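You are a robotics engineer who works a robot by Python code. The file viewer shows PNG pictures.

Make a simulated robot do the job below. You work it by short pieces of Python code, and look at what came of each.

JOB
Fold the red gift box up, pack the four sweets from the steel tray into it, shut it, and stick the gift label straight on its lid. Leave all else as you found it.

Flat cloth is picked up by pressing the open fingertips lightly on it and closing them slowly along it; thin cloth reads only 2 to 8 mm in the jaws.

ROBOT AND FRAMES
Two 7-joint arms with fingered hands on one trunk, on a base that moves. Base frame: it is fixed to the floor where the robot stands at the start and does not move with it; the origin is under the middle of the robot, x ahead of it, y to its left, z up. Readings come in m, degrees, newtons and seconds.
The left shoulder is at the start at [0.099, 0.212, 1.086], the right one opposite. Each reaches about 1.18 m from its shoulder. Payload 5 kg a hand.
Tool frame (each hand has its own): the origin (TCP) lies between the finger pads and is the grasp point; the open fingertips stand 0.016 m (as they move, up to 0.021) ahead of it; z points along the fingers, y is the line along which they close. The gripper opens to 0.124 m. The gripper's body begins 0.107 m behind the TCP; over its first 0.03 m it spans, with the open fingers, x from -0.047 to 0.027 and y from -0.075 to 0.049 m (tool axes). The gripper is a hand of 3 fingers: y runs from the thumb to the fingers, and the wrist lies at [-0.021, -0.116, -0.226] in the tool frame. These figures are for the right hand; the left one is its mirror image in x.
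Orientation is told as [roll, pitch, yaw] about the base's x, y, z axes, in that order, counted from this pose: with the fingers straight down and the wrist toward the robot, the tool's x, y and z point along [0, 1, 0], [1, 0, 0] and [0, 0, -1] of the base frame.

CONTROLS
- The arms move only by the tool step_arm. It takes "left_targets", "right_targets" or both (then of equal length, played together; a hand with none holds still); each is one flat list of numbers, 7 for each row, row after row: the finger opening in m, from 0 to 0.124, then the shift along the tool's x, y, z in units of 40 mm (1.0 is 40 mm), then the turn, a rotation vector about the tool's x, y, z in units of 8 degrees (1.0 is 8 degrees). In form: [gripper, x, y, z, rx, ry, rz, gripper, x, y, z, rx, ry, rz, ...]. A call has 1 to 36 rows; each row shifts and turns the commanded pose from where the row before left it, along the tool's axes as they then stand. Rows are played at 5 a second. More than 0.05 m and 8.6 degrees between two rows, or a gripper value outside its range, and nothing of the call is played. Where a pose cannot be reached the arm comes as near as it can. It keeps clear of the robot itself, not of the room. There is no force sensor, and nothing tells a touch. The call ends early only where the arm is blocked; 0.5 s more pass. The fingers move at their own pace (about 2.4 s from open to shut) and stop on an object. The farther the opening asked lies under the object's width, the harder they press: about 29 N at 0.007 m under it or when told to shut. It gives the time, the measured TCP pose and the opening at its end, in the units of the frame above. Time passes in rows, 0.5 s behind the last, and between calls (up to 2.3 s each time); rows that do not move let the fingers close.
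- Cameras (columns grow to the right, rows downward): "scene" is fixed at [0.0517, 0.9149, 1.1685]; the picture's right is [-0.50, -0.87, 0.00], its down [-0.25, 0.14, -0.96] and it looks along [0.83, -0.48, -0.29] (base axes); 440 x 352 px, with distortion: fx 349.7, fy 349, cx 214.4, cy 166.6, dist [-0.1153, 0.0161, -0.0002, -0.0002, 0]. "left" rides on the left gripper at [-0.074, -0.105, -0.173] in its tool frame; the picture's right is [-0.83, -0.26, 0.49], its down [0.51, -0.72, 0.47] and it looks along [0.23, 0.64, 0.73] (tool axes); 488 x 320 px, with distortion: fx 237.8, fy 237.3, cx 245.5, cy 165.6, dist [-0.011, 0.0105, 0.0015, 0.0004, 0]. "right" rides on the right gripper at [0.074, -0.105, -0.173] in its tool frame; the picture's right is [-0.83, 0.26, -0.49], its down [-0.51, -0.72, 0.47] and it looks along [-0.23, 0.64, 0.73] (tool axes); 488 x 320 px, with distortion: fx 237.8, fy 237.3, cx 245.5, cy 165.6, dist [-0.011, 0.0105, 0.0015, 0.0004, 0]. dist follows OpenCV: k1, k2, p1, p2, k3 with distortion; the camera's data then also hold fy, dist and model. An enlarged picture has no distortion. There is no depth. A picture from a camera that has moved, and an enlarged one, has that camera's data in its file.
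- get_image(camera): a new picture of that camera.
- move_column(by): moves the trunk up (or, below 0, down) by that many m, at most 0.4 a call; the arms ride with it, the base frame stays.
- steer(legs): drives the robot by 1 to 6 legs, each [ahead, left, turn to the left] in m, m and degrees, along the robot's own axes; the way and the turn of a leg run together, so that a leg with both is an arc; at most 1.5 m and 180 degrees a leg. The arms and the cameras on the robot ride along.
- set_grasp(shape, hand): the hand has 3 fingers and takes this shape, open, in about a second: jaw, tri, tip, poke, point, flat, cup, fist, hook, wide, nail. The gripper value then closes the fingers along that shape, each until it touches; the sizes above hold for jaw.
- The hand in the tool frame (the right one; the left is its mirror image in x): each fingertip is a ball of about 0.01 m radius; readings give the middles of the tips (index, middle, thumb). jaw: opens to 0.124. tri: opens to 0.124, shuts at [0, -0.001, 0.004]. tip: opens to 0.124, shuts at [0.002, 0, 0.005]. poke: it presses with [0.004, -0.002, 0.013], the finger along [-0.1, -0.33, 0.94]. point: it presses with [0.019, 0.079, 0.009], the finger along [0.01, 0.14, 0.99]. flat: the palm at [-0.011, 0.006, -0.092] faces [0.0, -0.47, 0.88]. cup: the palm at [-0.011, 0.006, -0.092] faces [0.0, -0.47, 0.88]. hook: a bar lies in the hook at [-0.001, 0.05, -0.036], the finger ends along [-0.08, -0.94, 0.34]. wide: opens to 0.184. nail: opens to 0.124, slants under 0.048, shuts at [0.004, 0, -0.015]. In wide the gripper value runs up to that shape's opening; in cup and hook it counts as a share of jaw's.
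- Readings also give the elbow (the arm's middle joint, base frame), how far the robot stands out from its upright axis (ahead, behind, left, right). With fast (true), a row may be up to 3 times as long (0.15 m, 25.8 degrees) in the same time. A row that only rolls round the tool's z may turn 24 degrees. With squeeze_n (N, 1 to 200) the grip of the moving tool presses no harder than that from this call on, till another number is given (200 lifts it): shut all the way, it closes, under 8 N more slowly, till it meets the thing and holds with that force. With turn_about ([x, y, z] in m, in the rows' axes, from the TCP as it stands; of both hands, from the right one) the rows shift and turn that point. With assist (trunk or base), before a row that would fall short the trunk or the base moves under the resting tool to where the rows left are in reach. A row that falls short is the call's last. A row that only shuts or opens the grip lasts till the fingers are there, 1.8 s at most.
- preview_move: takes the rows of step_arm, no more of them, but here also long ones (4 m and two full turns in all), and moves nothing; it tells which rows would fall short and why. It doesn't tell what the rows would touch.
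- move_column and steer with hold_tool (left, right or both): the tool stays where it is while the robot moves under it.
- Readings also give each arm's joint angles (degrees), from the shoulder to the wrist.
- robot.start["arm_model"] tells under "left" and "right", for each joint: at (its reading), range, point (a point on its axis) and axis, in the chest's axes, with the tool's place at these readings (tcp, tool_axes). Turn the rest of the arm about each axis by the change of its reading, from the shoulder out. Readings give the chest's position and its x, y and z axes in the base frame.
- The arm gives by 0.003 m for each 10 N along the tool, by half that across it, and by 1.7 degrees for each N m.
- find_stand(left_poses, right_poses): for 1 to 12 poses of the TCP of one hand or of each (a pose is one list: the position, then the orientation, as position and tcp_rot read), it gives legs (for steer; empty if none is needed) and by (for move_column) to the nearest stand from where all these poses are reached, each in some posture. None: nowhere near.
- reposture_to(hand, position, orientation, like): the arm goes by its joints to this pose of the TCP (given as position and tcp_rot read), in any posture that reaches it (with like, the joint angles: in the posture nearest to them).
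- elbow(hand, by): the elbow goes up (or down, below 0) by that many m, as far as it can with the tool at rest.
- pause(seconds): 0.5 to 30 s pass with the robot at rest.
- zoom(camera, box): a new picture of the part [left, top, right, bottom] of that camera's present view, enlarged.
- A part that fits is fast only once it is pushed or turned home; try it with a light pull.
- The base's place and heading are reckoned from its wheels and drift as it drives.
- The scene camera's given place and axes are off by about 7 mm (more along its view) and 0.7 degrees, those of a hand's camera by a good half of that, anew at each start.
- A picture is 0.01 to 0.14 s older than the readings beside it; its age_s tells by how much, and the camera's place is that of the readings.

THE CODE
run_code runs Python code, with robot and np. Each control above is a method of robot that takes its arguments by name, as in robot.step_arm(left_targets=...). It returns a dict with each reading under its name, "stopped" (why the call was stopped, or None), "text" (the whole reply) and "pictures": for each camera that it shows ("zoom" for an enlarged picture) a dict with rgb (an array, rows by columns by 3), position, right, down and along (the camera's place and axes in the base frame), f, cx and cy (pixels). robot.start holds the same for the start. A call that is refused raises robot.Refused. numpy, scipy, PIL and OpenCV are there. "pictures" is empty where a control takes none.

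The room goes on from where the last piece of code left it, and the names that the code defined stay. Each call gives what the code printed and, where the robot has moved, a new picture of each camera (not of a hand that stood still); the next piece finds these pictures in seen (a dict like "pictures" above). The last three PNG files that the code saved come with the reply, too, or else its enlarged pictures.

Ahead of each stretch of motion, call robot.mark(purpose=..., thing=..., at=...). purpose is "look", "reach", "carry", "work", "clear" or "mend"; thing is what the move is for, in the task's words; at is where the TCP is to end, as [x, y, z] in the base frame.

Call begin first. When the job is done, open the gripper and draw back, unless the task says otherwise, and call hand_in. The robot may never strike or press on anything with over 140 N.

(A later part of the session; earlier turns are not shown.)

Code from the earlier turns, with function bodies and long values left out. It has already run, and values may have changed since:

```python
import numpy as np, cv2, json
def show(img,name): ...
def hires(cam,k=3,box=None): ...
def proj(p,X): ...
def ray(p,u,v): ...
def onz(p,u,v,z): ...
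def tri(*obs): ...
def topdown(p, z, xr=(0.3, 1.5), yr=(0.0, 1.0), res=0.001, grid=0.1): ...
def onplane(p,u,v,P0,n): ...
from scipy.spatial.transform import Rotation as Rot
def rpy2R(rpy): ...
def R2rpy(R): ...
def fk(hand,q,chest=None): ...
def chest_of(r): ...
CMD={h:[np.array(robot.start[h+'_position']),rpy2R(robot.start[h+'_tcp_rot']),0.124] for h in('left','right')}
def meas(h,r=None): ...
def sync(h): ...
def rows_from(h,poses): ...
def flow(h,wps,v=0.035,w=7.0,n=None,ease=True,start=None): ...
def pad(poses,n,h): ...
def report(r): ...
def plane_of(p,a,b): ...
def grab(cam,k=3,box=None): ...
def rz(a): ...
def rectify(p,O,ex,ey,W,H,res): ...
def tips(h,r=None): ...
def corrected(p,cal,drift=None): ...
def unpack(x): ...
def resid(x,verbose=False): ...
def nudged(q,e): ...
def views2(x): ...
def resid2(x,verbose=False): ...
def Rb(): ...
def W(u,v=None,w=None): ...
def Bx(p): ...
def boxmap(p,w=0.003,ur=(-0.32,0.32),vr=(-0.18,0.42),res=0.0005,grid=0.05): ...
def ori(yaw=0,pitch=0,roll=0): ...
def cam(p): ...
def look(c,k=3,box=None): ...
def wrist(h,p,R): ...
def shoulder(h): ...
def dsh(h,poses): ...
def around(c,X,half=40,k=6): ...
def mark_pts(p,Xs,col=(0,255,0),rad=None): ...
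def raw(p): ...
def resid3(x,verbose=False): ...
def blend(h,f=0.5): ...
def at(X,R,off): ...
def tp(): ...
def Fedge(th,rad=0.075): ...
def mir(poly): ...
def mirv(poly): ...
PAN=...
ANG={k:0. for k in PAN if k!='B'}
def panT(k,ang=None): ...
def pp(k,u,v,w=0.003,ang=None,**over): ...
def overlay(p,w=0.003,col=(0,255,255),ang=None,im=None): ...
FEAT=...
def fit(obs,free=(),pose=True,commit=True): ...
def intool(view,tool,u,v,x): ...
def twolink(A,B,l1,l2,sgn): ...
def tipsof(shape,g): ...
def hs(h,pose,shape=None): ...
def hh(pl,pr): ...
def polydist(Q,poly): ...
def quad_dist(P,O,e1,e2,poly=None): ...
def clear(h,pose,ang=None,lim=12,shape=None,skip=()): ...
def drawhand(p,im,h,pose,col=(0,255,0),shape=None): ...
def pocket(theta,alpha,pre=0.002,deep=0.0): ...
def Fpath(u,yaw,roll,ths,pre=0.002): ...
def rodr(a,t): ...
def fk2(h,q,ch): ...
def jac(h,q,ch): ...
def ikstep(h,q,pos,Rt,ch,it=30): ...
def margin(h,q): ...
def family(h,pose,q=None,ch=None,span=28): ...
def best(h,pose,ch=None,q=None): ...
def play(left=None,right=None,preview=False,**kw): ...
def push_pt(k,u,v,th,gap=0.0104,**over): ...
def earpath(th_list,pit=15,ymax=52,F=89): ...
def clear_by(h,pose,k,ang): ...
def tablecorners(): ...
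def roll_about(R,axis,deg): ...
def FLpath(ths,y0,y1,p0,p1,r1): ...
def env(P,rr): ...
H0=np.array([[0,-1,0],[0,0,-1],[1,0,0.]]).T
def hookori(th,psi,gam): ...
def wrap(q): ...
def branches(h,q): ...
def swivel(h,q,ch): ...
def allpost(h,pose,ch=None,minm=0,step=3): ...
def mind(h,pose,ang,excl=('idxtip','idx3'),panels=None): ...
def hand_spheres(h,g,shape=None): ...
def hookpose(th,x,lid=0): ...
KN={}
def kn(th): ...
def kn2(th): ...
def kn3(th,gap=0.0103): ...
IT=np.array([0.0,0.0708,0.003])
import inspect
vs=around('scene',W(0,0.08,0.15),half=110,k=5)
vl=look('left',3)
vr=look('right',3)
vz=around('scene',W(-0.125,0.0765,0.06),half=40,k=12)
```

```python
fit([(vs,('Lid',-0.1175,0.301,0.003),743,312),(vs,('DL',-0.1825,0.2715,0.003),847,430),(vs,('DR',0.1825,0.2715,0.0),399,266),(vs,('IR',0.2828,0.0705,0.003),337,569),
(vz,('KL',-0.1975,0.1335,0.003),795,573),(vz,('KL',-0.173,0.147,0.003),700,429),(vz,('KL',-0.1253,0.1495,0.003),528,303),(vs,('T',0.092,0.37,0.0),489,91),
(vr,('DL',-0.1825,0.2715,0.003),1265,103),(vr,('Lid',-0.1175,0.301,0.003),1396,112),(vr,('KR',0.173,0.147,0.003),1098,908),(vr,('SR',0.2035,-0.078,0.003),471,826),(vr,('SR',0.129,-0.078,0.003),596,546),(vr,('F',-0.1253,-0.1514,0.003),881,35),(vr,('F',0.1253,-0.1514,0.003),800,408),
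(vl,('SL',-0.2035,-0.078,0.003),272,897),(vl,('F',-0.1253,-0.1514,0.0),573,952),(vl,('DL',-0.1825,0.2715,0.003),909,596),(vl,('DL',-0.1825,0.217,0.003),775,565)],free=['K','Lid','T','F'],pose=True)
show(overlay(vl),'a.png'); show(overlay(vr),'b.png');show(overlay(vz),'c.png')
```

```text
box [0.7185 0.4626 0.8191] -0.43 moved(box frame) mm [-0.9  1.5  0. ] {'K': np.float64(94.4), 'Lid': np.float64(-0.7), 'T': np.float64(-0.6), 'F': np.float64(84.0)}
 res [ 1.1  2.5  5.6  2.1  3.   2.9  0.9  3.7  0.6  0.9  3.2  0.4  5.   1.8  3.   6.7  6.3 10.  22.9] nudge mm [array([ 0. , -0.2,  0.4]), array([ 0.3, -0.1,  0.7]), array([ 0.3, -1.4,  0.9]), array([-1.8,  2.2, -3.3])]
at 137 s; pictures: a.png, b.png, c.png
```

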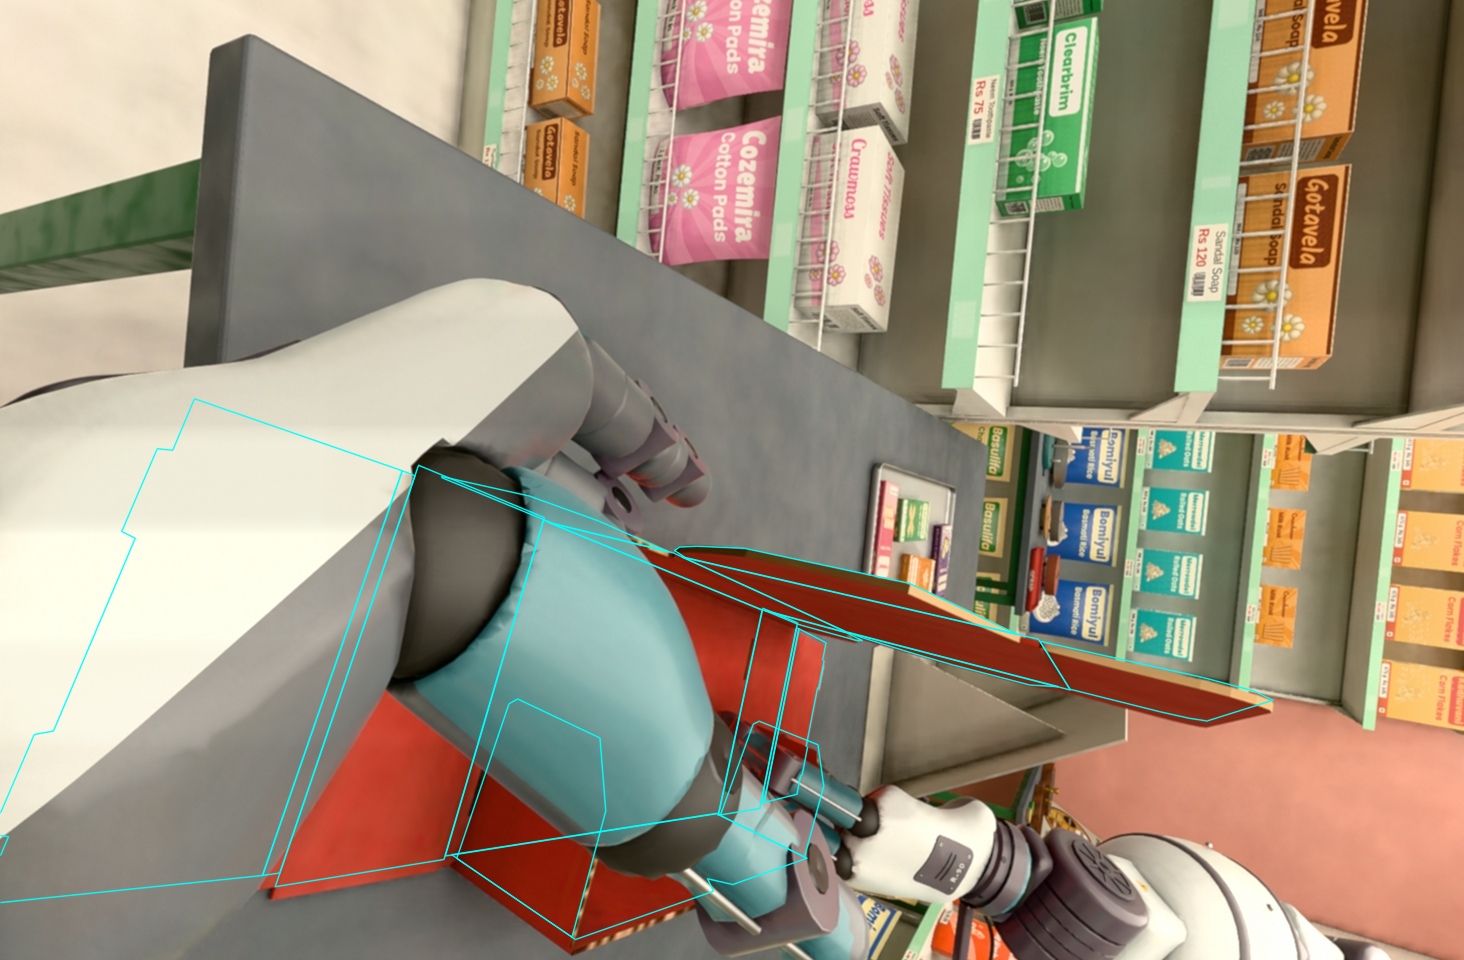

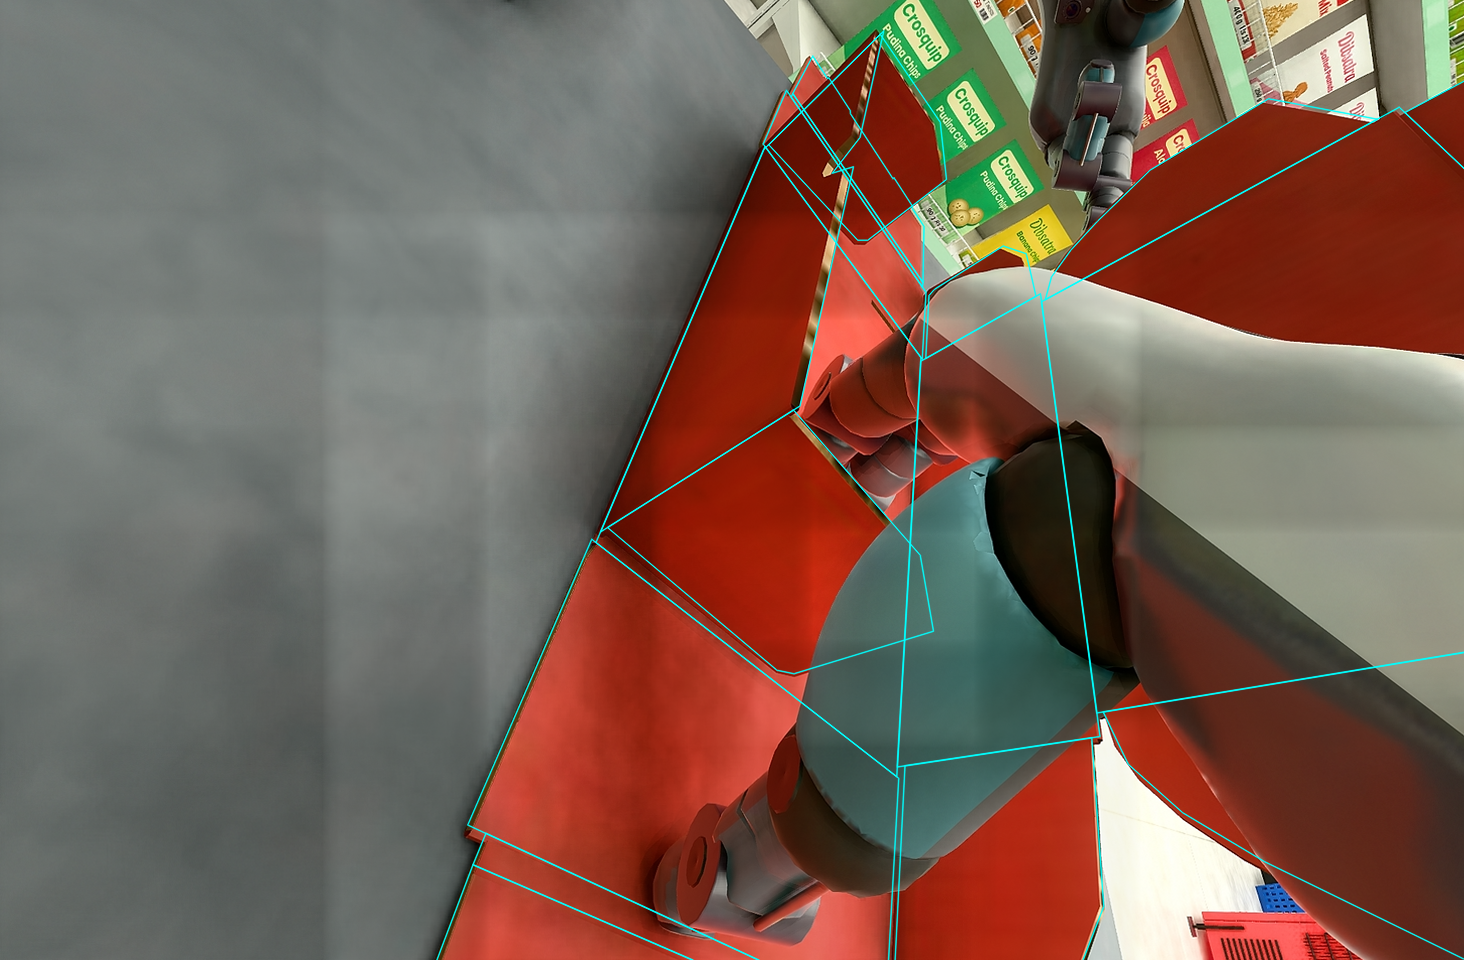

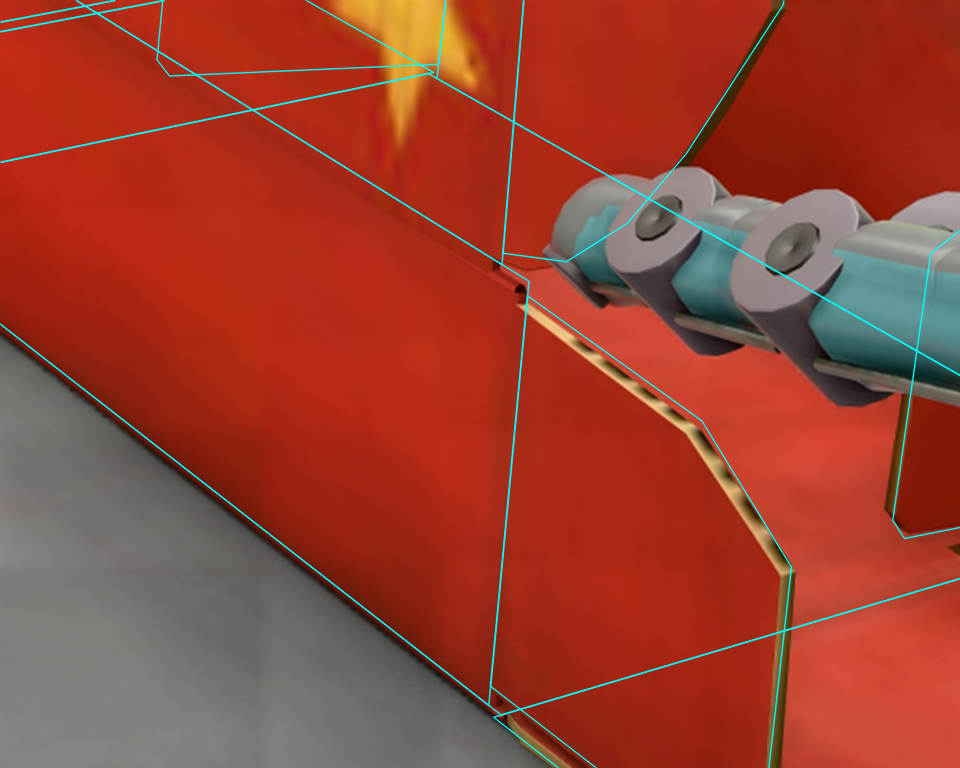

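```python
ANG['F']=84.5
tp()
p,R=meas('left'); print('axes in box frame\n',np.round(Rb().T@R,2)); print('H0',H0, KN)
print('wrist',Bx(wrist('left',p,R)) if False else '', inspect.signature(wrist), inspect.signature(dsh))
n,P,rr=hs('left',(p,R,0.124)); 
for k in dict.fromkeys(n):
    i=[j for j,x in enumerate(n) if x==k]; print(k,np.round(Bx(P[i[0]]),3),np.round(Bx(P[i[-1]]),3),np.round(rr[i[0]],3),len(i))
```

```text
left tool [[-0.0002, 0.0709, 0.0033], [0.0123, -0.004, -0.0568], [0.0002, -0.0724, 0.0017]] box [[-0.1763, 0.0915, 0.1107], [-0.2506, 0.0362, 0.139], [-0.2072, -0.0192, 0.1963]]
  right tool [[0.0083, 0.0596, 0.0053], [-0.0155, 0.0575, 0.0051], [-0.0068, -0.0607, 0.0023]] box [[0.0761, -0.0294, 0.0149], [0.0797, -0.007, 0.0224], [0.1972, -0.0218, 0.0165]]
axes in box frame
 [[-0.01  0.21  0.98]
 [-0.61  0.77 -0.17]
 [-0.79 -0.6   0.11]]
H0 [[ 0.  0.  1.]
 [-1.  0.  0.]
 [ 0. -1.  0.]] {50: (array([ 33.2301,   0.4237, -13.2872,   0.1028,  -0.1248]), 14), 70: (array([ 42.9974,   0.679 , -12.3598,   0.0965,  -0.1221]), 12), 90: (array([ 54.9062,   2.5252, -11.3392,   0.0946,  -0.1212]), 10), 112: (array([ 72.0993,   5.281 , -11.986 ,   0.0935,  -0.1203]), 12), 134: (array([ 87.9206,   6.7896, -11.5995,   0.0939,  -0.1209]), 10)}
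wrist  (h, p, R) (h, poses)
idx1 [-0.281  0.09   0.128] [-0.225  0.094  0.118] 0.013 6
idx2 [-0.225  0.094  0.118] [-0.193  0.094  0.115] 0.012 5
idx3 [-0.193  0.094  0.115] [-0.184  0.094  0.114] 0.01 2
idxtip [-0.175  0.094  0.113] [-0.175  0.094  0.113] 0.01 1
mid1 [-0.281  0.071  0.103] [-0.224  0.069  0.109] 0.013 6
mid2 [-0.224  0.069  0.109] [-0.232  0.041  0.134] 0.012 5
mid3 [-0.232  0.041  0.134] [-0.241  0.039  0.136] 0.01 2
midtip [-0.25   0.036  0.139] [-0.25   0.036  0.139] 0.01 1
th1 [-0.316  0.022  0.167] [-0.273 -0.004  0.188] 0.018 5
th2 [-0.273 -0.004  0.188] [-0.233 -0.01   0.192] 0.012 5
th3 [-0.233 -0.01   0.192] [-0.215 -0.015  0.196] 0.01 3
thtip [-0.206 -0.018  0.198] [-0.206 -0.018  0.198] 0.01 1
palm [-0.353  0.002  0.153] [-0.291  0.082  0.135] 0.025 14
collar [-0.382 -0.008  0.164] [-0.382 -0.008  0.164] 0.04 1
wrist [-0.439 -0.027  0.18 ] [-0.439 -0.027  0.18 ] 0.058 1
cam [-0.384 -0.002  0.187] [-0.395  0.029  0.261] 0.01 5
at 137 s; pictures: none, as the robot has not moved
```

```python
TO=np.array([0.0002,-0.0724,0.0017])
sync('left') if False else None
R0=CMD['left'][1]; print(np.round(Bx(CMD['left'][0]+R0@TO),4))
R1=Rot.from_euler('z',8,degrees=True).as_matrix()@R0
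wp=[at(W(-0.198,0.020,0.194),blend(R0,R1,0.5) if False else Rot.from_euler('z',4,degrees=True).as_matrix()@R0,TO)+(0.124,),
    at(W(-0.160,0.046,0.188),R1,TO)+(0.124,0.03),
    at(W(-0.148,0.089,0.186),R1,TO)+(0.124,0.012),
    at(W(-0.152,0.060,0.186),R1,TO)+(0.124,0.015)]
PL_=flow('left',wp,v=0.03)
for p_ in PL_:
    t=Bx(p_[0]+p_[1]@TO); k=min(94.4,90-np.degrees(np.arctan2(t[1]+0.0104-0.0765,t[2]-0.003)))
    print(np.round(t,3),round(k,1),clear('left',p_,dict(K=k)))
play(PL_,preview=True)
```

```text
[-0.2078 -0.0203  0.1957]
[-0.206 -0.005  0.195] 94.4 {}
[-0.198  0.021  0.194] 94.4 {}
[-0.17   0.039  0.19 ] 94.4 {'DL': (10, 'th3')}
[-0.157  0.053  0.188] 94.0 {'DL': (-6, 'th2')}
[-0.153  0.068  0.187] 89.4 {'DL': (-6, 'th2')}
[-0.15   0.081  0.186] 85.5 {'DL': (-6, 'th2')}
[-0.148  0.088  0.186] 83.1 {'DL': (-7, 'th2')}
[-0.148  0.086  0.186] 83.7 {'DL': (-7, 'th2')}
[-0.15   0.071  0.186] 88.5 {'DL': (-6, 'th2')}
[-0.152  0.06   0.186] 91.9 {'DL': (-6, 'th2')}
10 rows; every row is in reach
left fingertips at the last pose, as now bent (base frame): [[0.583, 0.637, 0.919], [0.517, 0.573, 0.947], [0.568, 0.524, 1.005]]
at 137 s; pictures: scene
```

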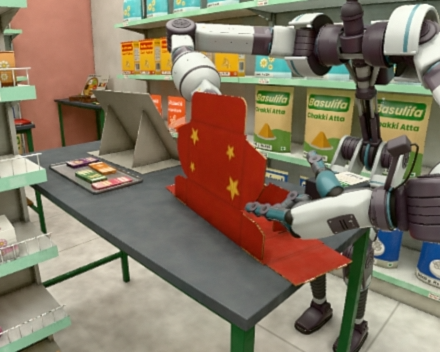

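```python
robot.mark(purpose='work',thing='back wall of the red gift box',at=list(map(float,PL_[6][0])))
r=play(PL_); tp()
vs=around('scene',W(0,0.08,0.15),half=110,k=5); show(overlay(vs),'a.png')
vr=look('right',3); show(overlay(vr),'b.png')
```

```text
t=140.0 stopped: None
  left [0.5732 0.5802 0.9617] rot [-98.0, 36.9, 82.5] w 0.1192 err mm [ 0.4 -0.8  0.5] deg 0.5 elbow [0.3867, 0.0449, 0.9622] q [68.2, 32.9, -28.4, 66.4, 113.0, -69.2, 48.2]
  right [0.8546 0.4356 0.8387] rot [-18.2, -2.8, 176.8] w 0.0988 err mm [-1.3 -1.5 10.6] deg 0.6 elbow [1.3487, 0.3076, 1.2806] q [124.7, 46.1, -127.3, 117.7, 43.8, -22.1, 21.1]
  left tool [[-0.0002, 0.0709, 0.0033], [0.0123, -0.004, -0.0568], [0.0002, -0.0724, 0.0017]] box [[-0.136, 0.1728, 0.1005], [-0.2022, 0.1081, 0.1289], [-0.1517, 0.0589, 0.1861]]
  right tool [[0.0083, 0.0596, 0.0053], [-0.0155, 0.0575, 0.0051], [-0.0068, -0.0607, 0.0023]] box [[0.0761, -0.0293, 0.0149], [0.0797, -0.0069, 0.0224], [0.1972, -0.0217, 0.0165]]
at 140 s; pictures: scene, left, a.png, b.png
```

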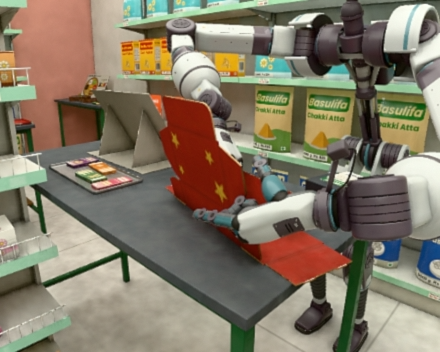

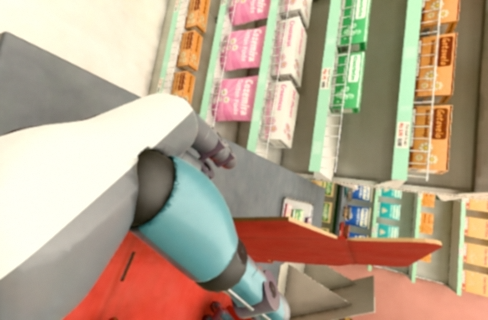

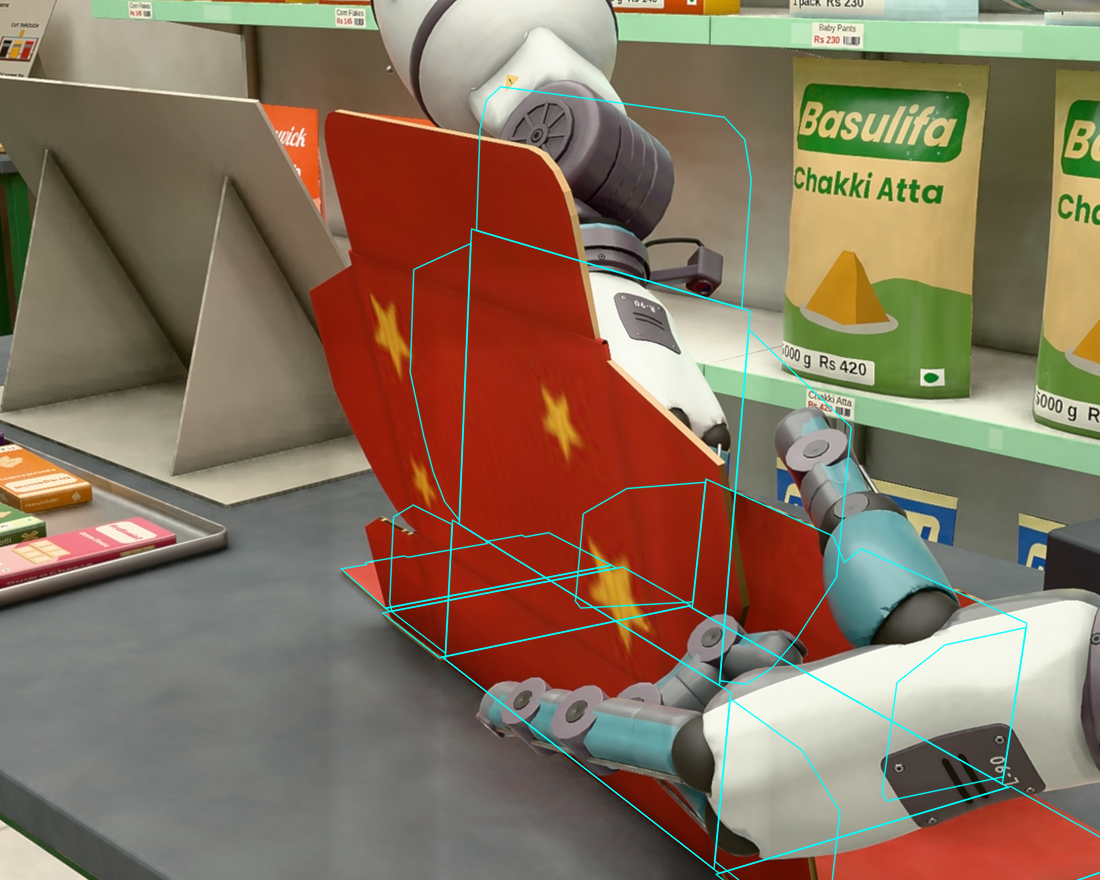

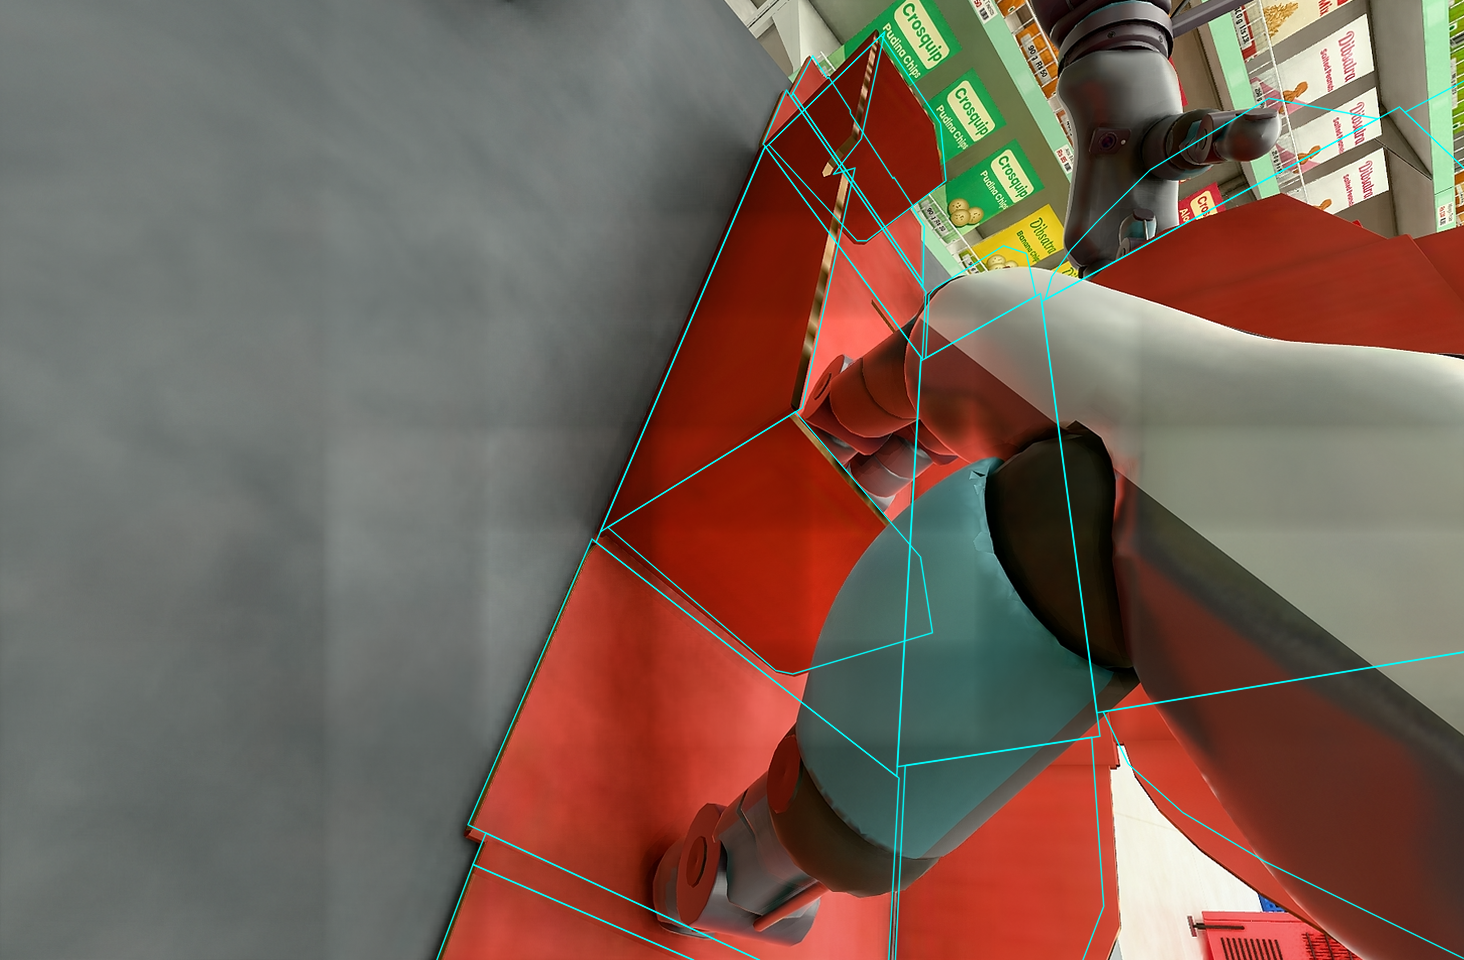

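```python
ANG.update(K=75,Lid=-2)
vs2=around('scene',W(0,0.08,0.15),half=110,k=5)
print(np.abs(vs2['rgb'].astype(int)-vs['rgb']).mean())
fit([(vs,('Lid',-0.1175,0.301,0.003),608,342),(vs,('DL',-0.1825,0.2715,0.003),725,461),(vs,('DR',0.1825,0.2715,0.0),310,291),(vs,('T',0.092,0.37,0.0),337,112),(vs,('KR',0.1975,0.1335,0.0),365,526),
(vr,('DL',-0.1825,0.2715,0.003),1281,194),(vr,('Lid',-0.1175,0.301,0.003),1410,235),(vr,('KR',0.173,0.147,0.003),1117,927),(vr,('K',0.1253,0.152,0.003),1116,768),(vr,('SR',0.2035,-0.078,0.003),471,826),(vr,('SR',0.129,-0.078,0.003),596,546),(vr,('F',-0.1253,-0.1514,0.003),881,35)],free=['K','Lid','T'],pose=False)
print(clear('left',tuple(meas('left'))+(0.124,),lim=25))
vz=around('scene',W(-0.17,0.11,0.11),half=40,k=12); show(overlay(vz),'a.png'); show(overlay(vs2),'b.png')
vl=look('left',3); show(overlay(vl),'c.png')
```

```text
0.7001618457300276
box [0.7185 0.4626 0.8191] -0.43 moved(box frame) mm [-0.  0.  0.] {'K': np.float64(79.2), 'Lid': np.float64(-1.6), 'T': np.float64(1.1)}
 res [0.5 1.3 3.  2.6 1.8 3.5 2.5 3.2 3.2 1.3 4.5 2.6] nudge mm [array([0.2, 0.2, 0.8]), array([ 0. , -2. ,  1.7])]
{'DL': (4, 'mid2')}
at 140 s; pictures: a.png, b.png, c.png
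```

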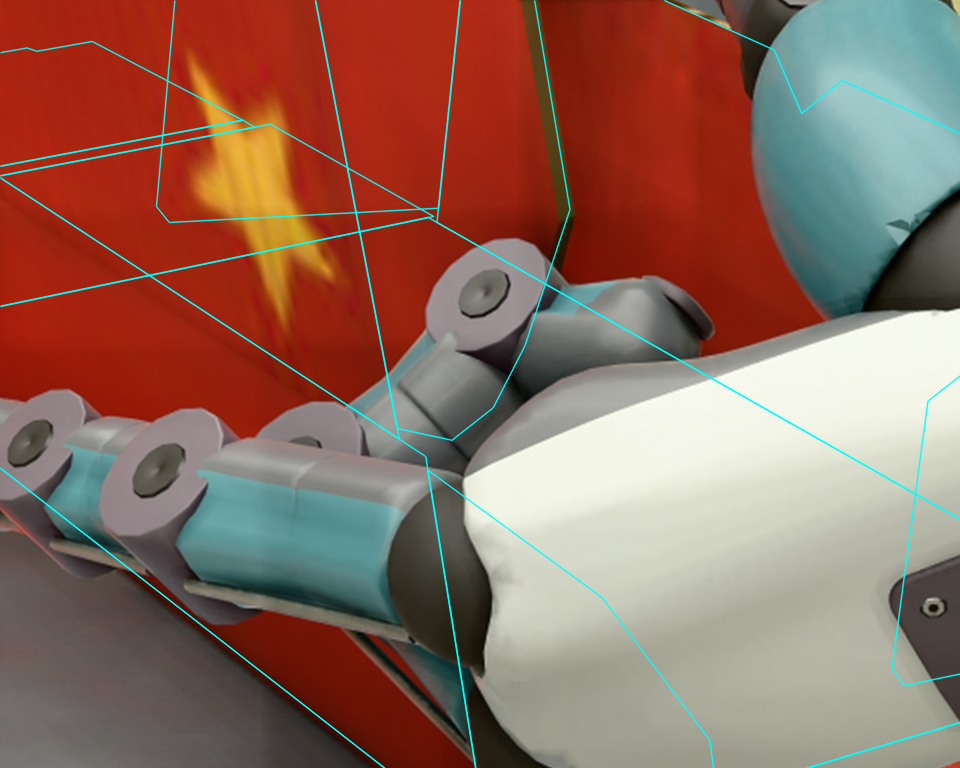

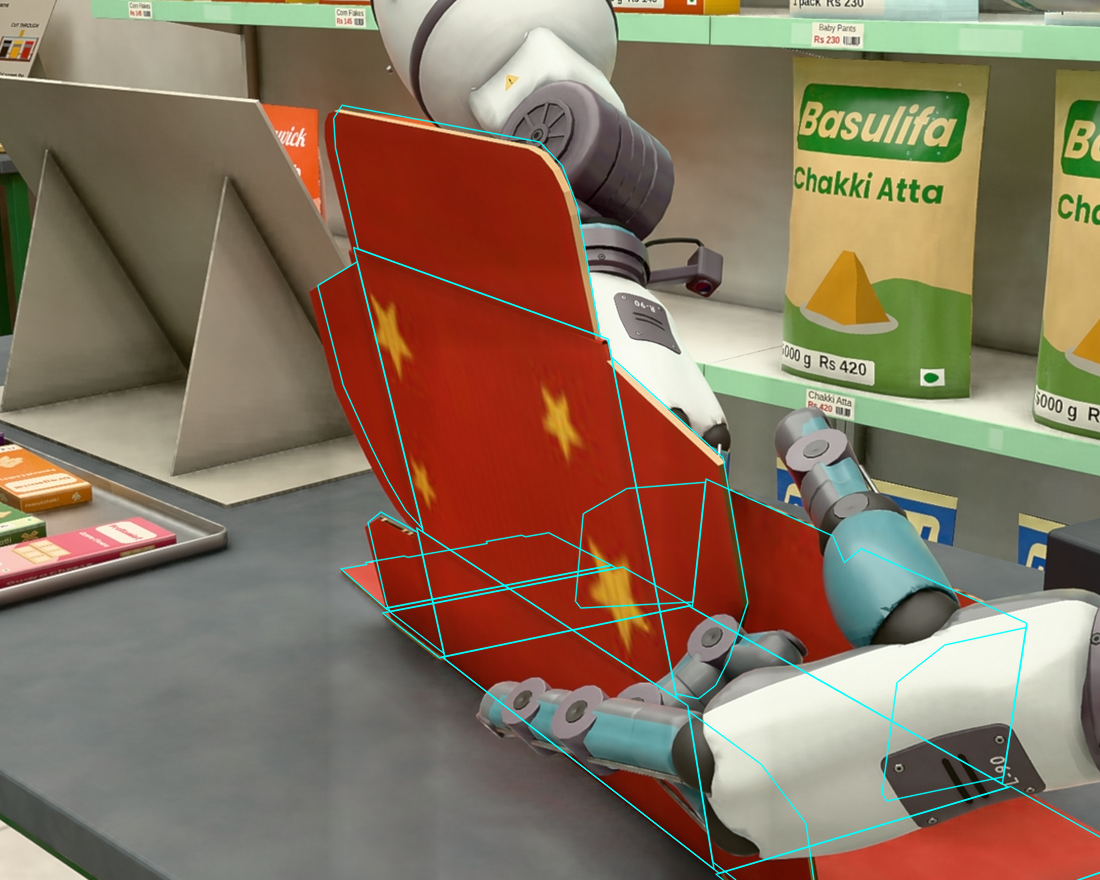

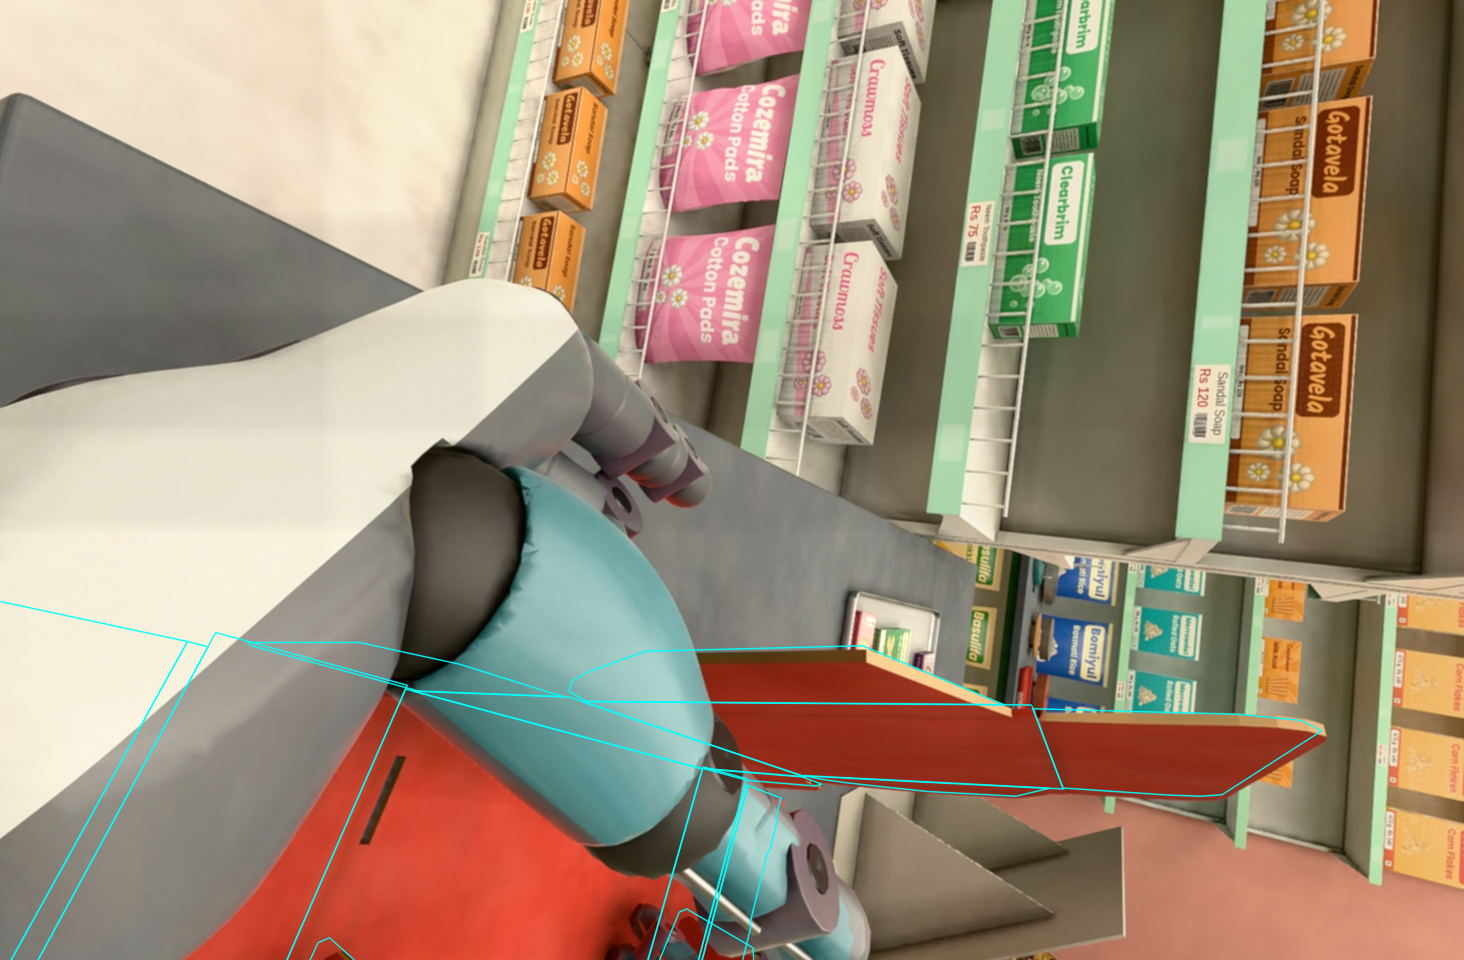

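```python
pr=tuple(meas('right'))+(0.10,)
for k in(95,105,115,125,131,135): print(k,clear('right',pr,dict(K=k,Lid=6),lim=20,skip=('B','SR','PR','IR')))
print(np.round(Bx(tips('left')),3))
Rc=CMD['left'][1]
def KLpath(ths,K=84,wv=0.126):
    out=[]
    for t in ths:
        R=hookori(np.interp(t,[0,133],[37,30]),np.interp(t,[0,133],[0,8]),-8)
        out.append(at(W(pp('KL',-0.181,wv,-0.0104,K=K,KL=t)),R,IT)+(0.124,))
    return out
print(np.round(Rb().T@hookori(37,0,-8),2))
ths=[0,20,45,70,90,110,133]
for t,p_ in zip(ths,KLpath(ths)): print(t,np.round(Bx(p_[0]+p_[1]@IT),3),clear('left',p_,dict(K=84,KL=t),lim=15),clear_by('left',p_,'KL',dict(K=84,KL=t)),hh(p_,pr),best('left',p_))
```

```text
95 {'table': (3, 'thtip'), 'F': (15, 'idx1')}
105 {'table': (3, 'thtip'), 'F': (15, 'idx1')}
115 {'table': (3, 'thtip'), 'F': (15, 'idx1'), 'DR': (14, 'palm')}
125 {'table': (3, 'thtip'), 'F': (15, 'idx1'), 'Lid': (-1, 'palm'), 'DR': (-18, 'palm')}
131 {'table': (3, 'thtip'), 'F': (15, 'idx1'), 'Lid': (-18, 'palm'), 'DR': (-17, 'palm')}
135 {'table': (3, 'thtip'), 'F': (15, 'idx1'), 'Lid': (-14, 'mid1'), 'DR': (-21, 'palm'), 'T': (19, 'palm')}
[[-0.136  0.173  0.101]
 [-0.202  0.108  0.129]
 [-0.152  0.059  0.186]]
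[[-0.    0.14  0.99]
 [-0.8   0.6  -0.08]
 [-0.6  -0.79  0.11]]
0 [-0.181  0.095  0.051] {'KL': (2, 'idx2')} {'idx2': 2, 'idx3': 3, 'idxtip': 3} (250, 'idxtip', 'mid2') ('margin 40 j6', [71, 43, -41, 66, 122, -75, 55], [-0.38, -0.45, 0.19])
20 [-0.182  0.075  0.053] {'KL': (3, 'idxtip')} {'idx2': 7, 'idx3': 5, 'idxtip': 3} (244, 'idxtip', 'mid2') ('margin 41 j5', [68, 45, -40, 71, 123, -74, 57], [-0.39, -0.48, 0.19])
45 [-0.174  0.052  0.055] {'KL': (2, 'idxtip')} {'idx3': 8, 'idxtip': 2} (229, 'idxtip', 'mid2') ('margin 42 j6', [62, 46, -34, 77, 120, -73, 62], [-0.39, -0.5, 0.17])
70 [-0.157  0.034  0.057] {'KL': (1, 'idxtip')} {'idx3': 9, 'idxtip': 1} (208, 'idxtip', 'mid2') ('margin 43 j5', [59, 48, -33, 82, 121, -70, 65], [-0.4, -0.53, 0.16])
90 [-0.139  0.026  0.058] {'KL': (0, 'idxtip')} {'idx3': 8, 'idxtip': 0} (189, 'idxtip', 'mid2') ('margin 46 j6', [56, 46, -28, 86, 117, -69, 70], [-0.39, -0.54, 0.15])
110 [-0.119  0.025  0.058] {'KL': (-1, 'idxtip')} {'idx3': 7, 'idxtip': -1} (169, 'idxtip', 'mid2') ('margin 48 j5', [55, 46, -29, 89, 116, -67, 73], [-0.39, -0.54, 0.14])
133 [-0.097  0.032  0.057] {'FL': (2, 'mid1'), 'KL': (-2, 'idxtip')} {'idx2': 11, 'idx3': 5, 'idxtip': -2} (150, 'idxtip', 'mid2') ('margin 49 j5', [55, 45, -30, 90, 115, -65, 76], [-0.38, -0.53, 0.14])
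at 140 s; pictures: none, as the robot has not moved
```

```python
Ra=hookori(37,5,-8); Rb0=hookori(37,0,-8)
wp=[at(W(-0.172,0.158,0.082),Ra,IT)+(0.124,),at(W(-0.184,0.125,0.058),Rb0,IT)+(0.124,),at(W(-0.181,0.103,0.049),Rb0,IT)+(0.124,0.018)]
PL_=flow('left',wp,v=0.028)
for p_ in PL_: print(np.round(Bx(p_[0]+p_[1]@IT),3),clear('left',p_))
robot.mark(purpose='reach',thing='left back ear of the red gift box',at=list(map(float,PL_[-1][0])))
r=play(PL_); tp()
vs=around('scene',W(0,0.08,0.15),half=110,k=5); show(overlay(vs),'a.png')
vr=look('right',3); show(overlay(vr),'b.png')
```

```text
[-0.147  0.17   0.096] {'DL': (11, 'mid2')}
[-0.164  0.163  0.088] {}
[-0.176  0.154  0.079] {}
[-0.184  0.129  0.06 ] {}
[-0.183  0.11   0.051] {}
[-0.181  0.103  0.049] {'KL': (5, 'idx2')}
t=141.7 stopped: None
  left [0.5258 0.5253 0.9241] rot [-100.8, 52.0, 76.1] w 0.1192 err mm [0.6 0.2 0.3] deg 0.3 elbow [0.3576, 0.0272, 0.9806] q [68.3, 38.5, -32.0, 64.8, 114.9, -79.5, 56.3]
  right [0.8545 0.4356 0.8387] rot [-18.2, -2.8, 176.8] w 0.0988 err mm [-1.4 -1.5 10.6] deg 0.6 elbow [1.3487, 0.3076, 1.2806] q [125.0, 46.1, -127.4, 117.8, 43.9, -22.1, 21.1]
  left tool [[-0.0002, 0.0709, 0.0033], [0.0123, -0.004, -0.0568], [0.0002, -0.0724, 0.0017]] box [[-0.1798, 0.1036, 0.0496], [-0.25, 0.0539, 0.0941], [-0.2019, 0.0176, 0.1621]]
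  right tool [[0.0078, 0.0588, 0.0049], [-0.0155, 0.0575, 0.0051], [-0.0068, -0.0607, 0.0023]] box [[0.0769, -0.029, 0.0154], [0.0796, -0.0069, 0.0224], [0.1971, -0.0217, 0.0165]]
at 142 s; pictures: scene, left, a.png, b.png
```

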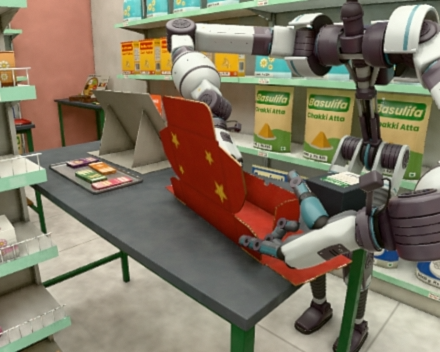

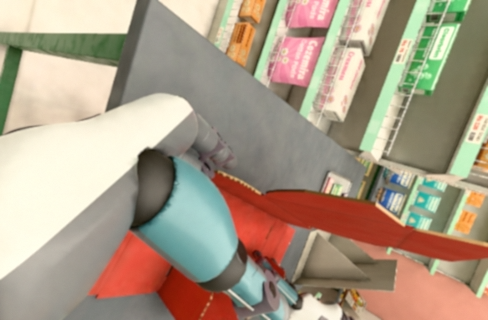

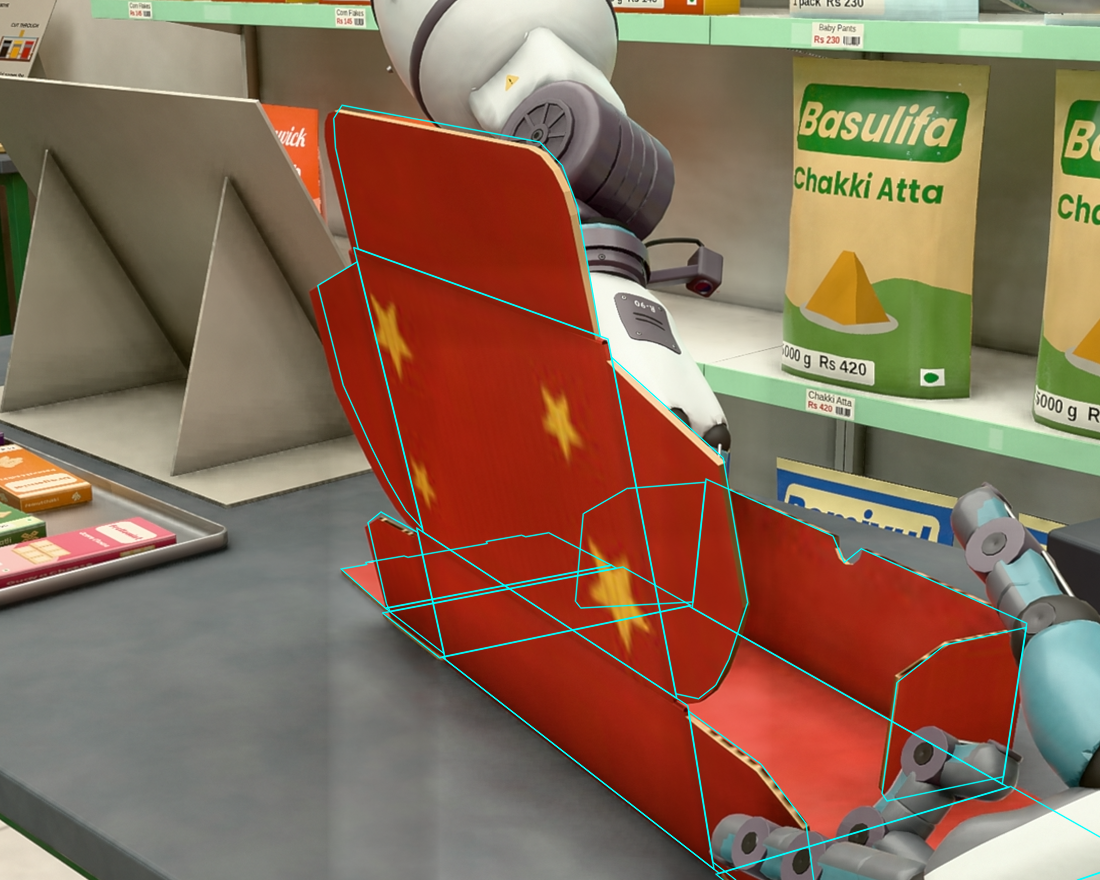

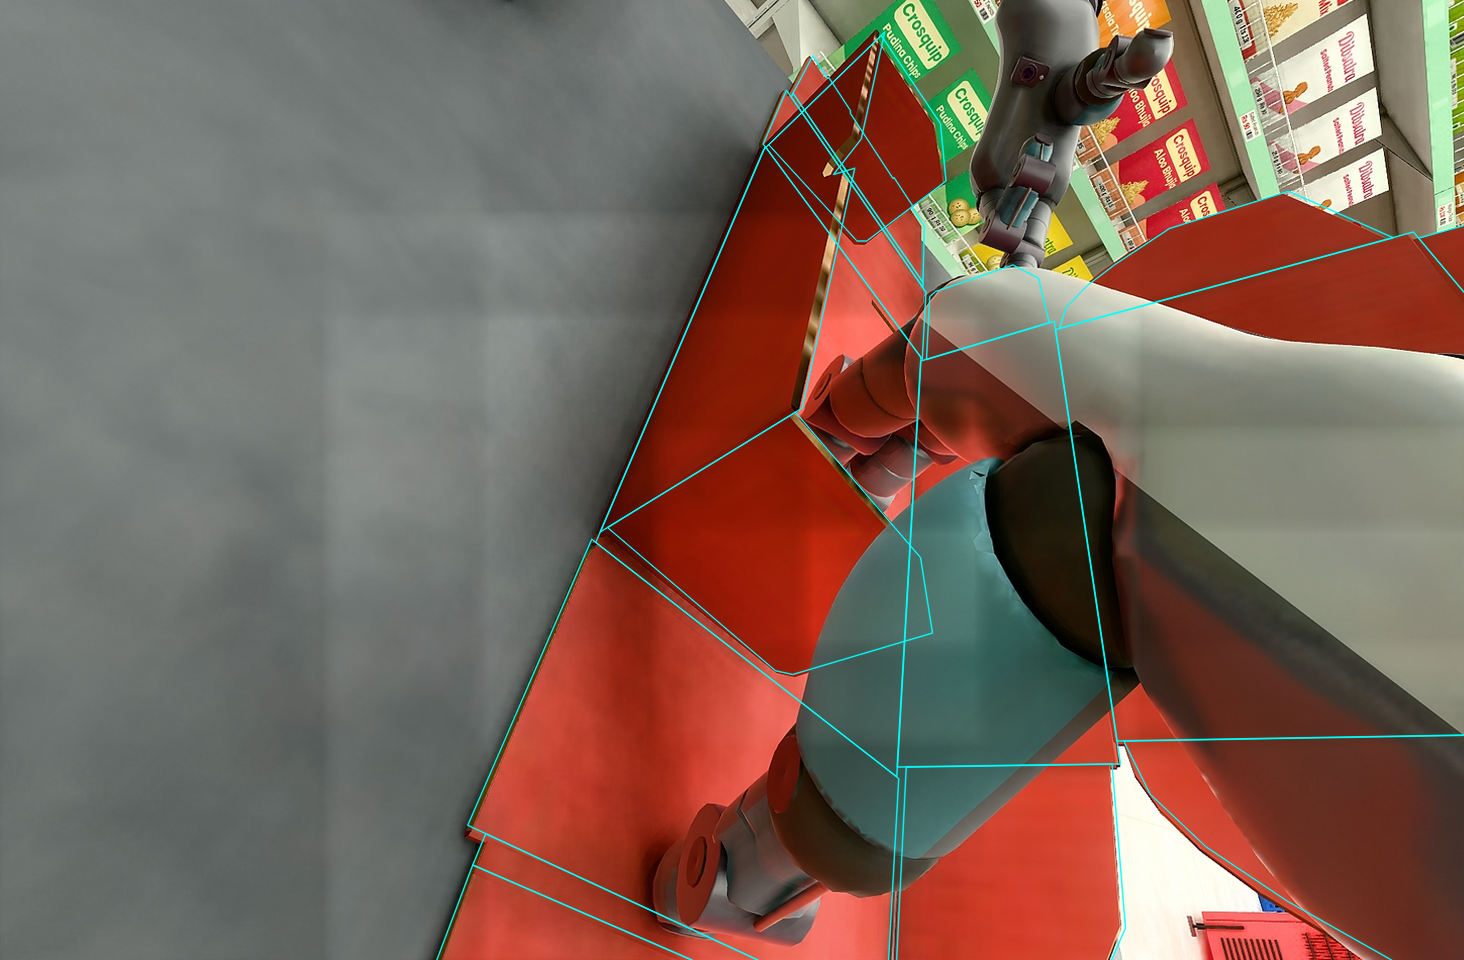

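```python
def tipoff(h,g,name,shape=None):
    n,P,rr=hand_spheres(h,g,shape); return P[[i for i,k in enumerate(n) if k==name][-1]]
for g in(0.124,0.06,0.05,0.04): print(g,tipoff('left',g,'thtip'),tipoff('left',g,'idxtip'))
ph1=[at(W(pp('KL',-0.180,0.122,-0.0104,K=k,KL=t)),hookori(th,0,-8),IT)+(0.124,0.022) for t,k,th in((15,83,37),(45,84,33),(72,83,28),(92,80,24))]
def both(g,R,thumb): return at(W(*thumb),R,tipoff('left',g,'thtip'))+(g,)
mid=[at(W(-0.178,0.046,0.052),hookori(14,0,-9),tipoff('left',0.10,'idxtip'))+(0.10,0.022)]
mid+=[both(0.062,hookori(0,0,-10),(-0.186,0.020,0.05))+(0.025,)]
ph2=[both(0.058,hookori(0,0,-10),(-0.150,0.023,0.048))+(0.02,),both(0.050,hookori(0,0,-10),(-0.122,0.025,0.047))+(0.02,),both(0.043,hookori(0,0,-10),(-0.100,0.029,0.046))+(0.015,)]
PL_=flow('left',ph1+mid+ph2,v=0.025)
def earang(h,pose,k,K,rest,names=None):
    for t in np.arange(rest,170,1.0):
        n,P,rr=hs(h,pose); a=dict(ANG); a.update({'K':K,k:t}); T=panT(k,a); Q=(Bx(P)-T[:3,3])@T[:3,:3]-[0,0,0.0015]; d=polydist(Q,PAN[k][3])-0.0015-rr
        if d.min()>-0.0003: return t,n[d.argmin()],round(d.min()*1000)
t=0; mx=0
for p_ in PL_:
    T_=Bx(p_[0]+p_[1]@tipoff('left',p_[2],'thtip')); I_=Bx(p_[0]+p_[1]@tipoff('left',p_[2],'idxtip'))
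    e=earang('left',p_,'KL',84,t); 
    print(np.round(T_,3),np.round(I_,3),round(p_[2],3),e,clear('left',p_,dict(K=84,KL=e[0]),lim=9))
    mx=max(mx,e[0]); t=max(0.81*mx-17,e[0]-8,0)
play(PL_,preview=True)
```

```text
0.124 [-0.002 -0.072  0.003] [-0.003   0.0715  0.004 ]
0.06 [-0.002 -0.04   0.003] [-0.003   0.0395  0.004 ]
0.05 [-0.002 -0.035  0.003] [-0.003   0.0345  0.004 ]
0.04 [-0.002 -0.03   0.003] [-0.003   0.0295  0.004 ]
[-0.201  0.009  0.163] [-0.18   0.095  0.05 ] 0.124 (np.float64(1.0), 'idx2', 1) {'KL': (1, 'idx2')}
[-0.2   -0.01   0.164] [-0.179  0.073  0.05 ] 0.124 (np.float64(22.0), 'idxtip', 0) {'KL': (0, 'idxtip')}
[-0.192 -0.025  0.172] [-0.171  0.052  0.053] 0.124 (np.float64(14.0), 'idx2', 1) {'KL': (1, 'idx2')}
[-0.174 -0.03   0.18 ] [-0.153  0.037  0.055] 0.124 (np.float64(6.0), 'idx1', 24) {}
[-0.157 -0.025  0.187] [-0.136  0.032  0.058] 0.123 (np.float64(0.8200000000000003), 'idx1', 35) {}
[-0.174 -0.007  0.181] [-0.154  0.038  0.058] 0.113 (np.float64(0.8200000000000003), 'idx1', 27) {}
[-0.195  0.013  0.17 ] [-0.175  0.046  0.054] 0.104 (np.float64(0.8200000000000003), 'idx2', 20) {}
[-0.197  0.019  0.154] [-0.178  0.043  0.044] 0.094 (np.float64(0.8200000000000003), 'idx2', 22) {}
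[-0.195  0.019  0.122] [-0.177  0.036  0.02 ] 0.085 (np.float64(0.8200000000000003), 'idx2', 26) {'table': (-8, 'idx1'), 'SL': (-4, 'idx2'), 'PL': (-6, 'idx2'), 'IL': (-11, 'idx1')}
[-0.193  0.019  0.085] [-0.176  0.029 -0.008] 0.076 (np.float64(0.8200000000000003), 'idxtip', 40) {'table': (-28, 'mid1'), 'SL': (-2, 'idxtip'), 'PL': (0, 'mid2'), 'IL': (-14, 'palm')}
[-0.189  0.019  0.057] [-0.173  0.023 -0.028] 0.067 (np.float64(0.8200000000000003), 'th3', 51) {'table': (-28, 'mid2'), 'SL': (7, 'mid2'), 'PL': (1, 'mid2'), 'IL': (-11, 'mid2')}
[-0.182  0.02   0.05 ] [-0.167  0.021 -0.03 ] 0.061 (np.float64(0.8200000000000003), 'th2', 49) {'table': (-25, 'mid2'), 'SL': (1, 'mid2'), 'PL': (-4, 'mid2'), 'IL': (-10, 'midtip')}
[-0.161  0.022  0.049] [-0.146  0.023 -0.029] 0.059 (np.float64(0.8200000000000003), 'th2', 46) {'table': (-25, 'mid2'), 'SL': (-9, 'mid3'), 'PL': (-9, 'mid3'), 'IL': (-20, 'palm')}
[-0.14   0.024  0.047] [-0.126  0.025 -0.026] 0.055 (np.float64(0.8200000000000003), 'th1', 43) {'table': (-34, 'palm'), 'SL': (-10, 'mid3'), 'PL': (0, 'midtip'), 'IL': (-19, 'palm')}
[-0.121  0.025  0.047] [-0.108  0.026 -0.021] 0.05 (np.float64(0.8200000000000003), 'palm', 39) {'table': (-36, 'palm'), 'SL': (-11, 'mid3'), 'PL': (6, 'palm'), 'IL': (-17, 'palm')}
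[-0.106  0.027  0.046] [-0.094  0.028 -0.017] 0.045 (np.float64(0.8200000000000003), 'palm', 30) {'table': (-35, 'palm'), 'B': (0, 'mid2'), 'SL': (-11, 'mid2'), 'PL': (-8, 'palm'), 'IL': (-16, 'palm')}
[-0.1    0.029  0.046] [-0.088  0.03  -0.015] 0.043 (np.float64(0.8200000000000003), 'palm', 25) {'table': (-34, 'palm'), 'B': (-6, 'mid2'), 'SL': (-12, 'mid2'), 'PL': (-14, 'palm'), 'IL': (-17, 'palm')}
17 rows; every row is in reach
left fingertips at the last pose, as now bent (base frame): [[0.637, 0.491, 0.765], [0.565, 0.478, 0.828], [0.611, 0.491, 0.905]]
at 142 s; pictures: scene
```

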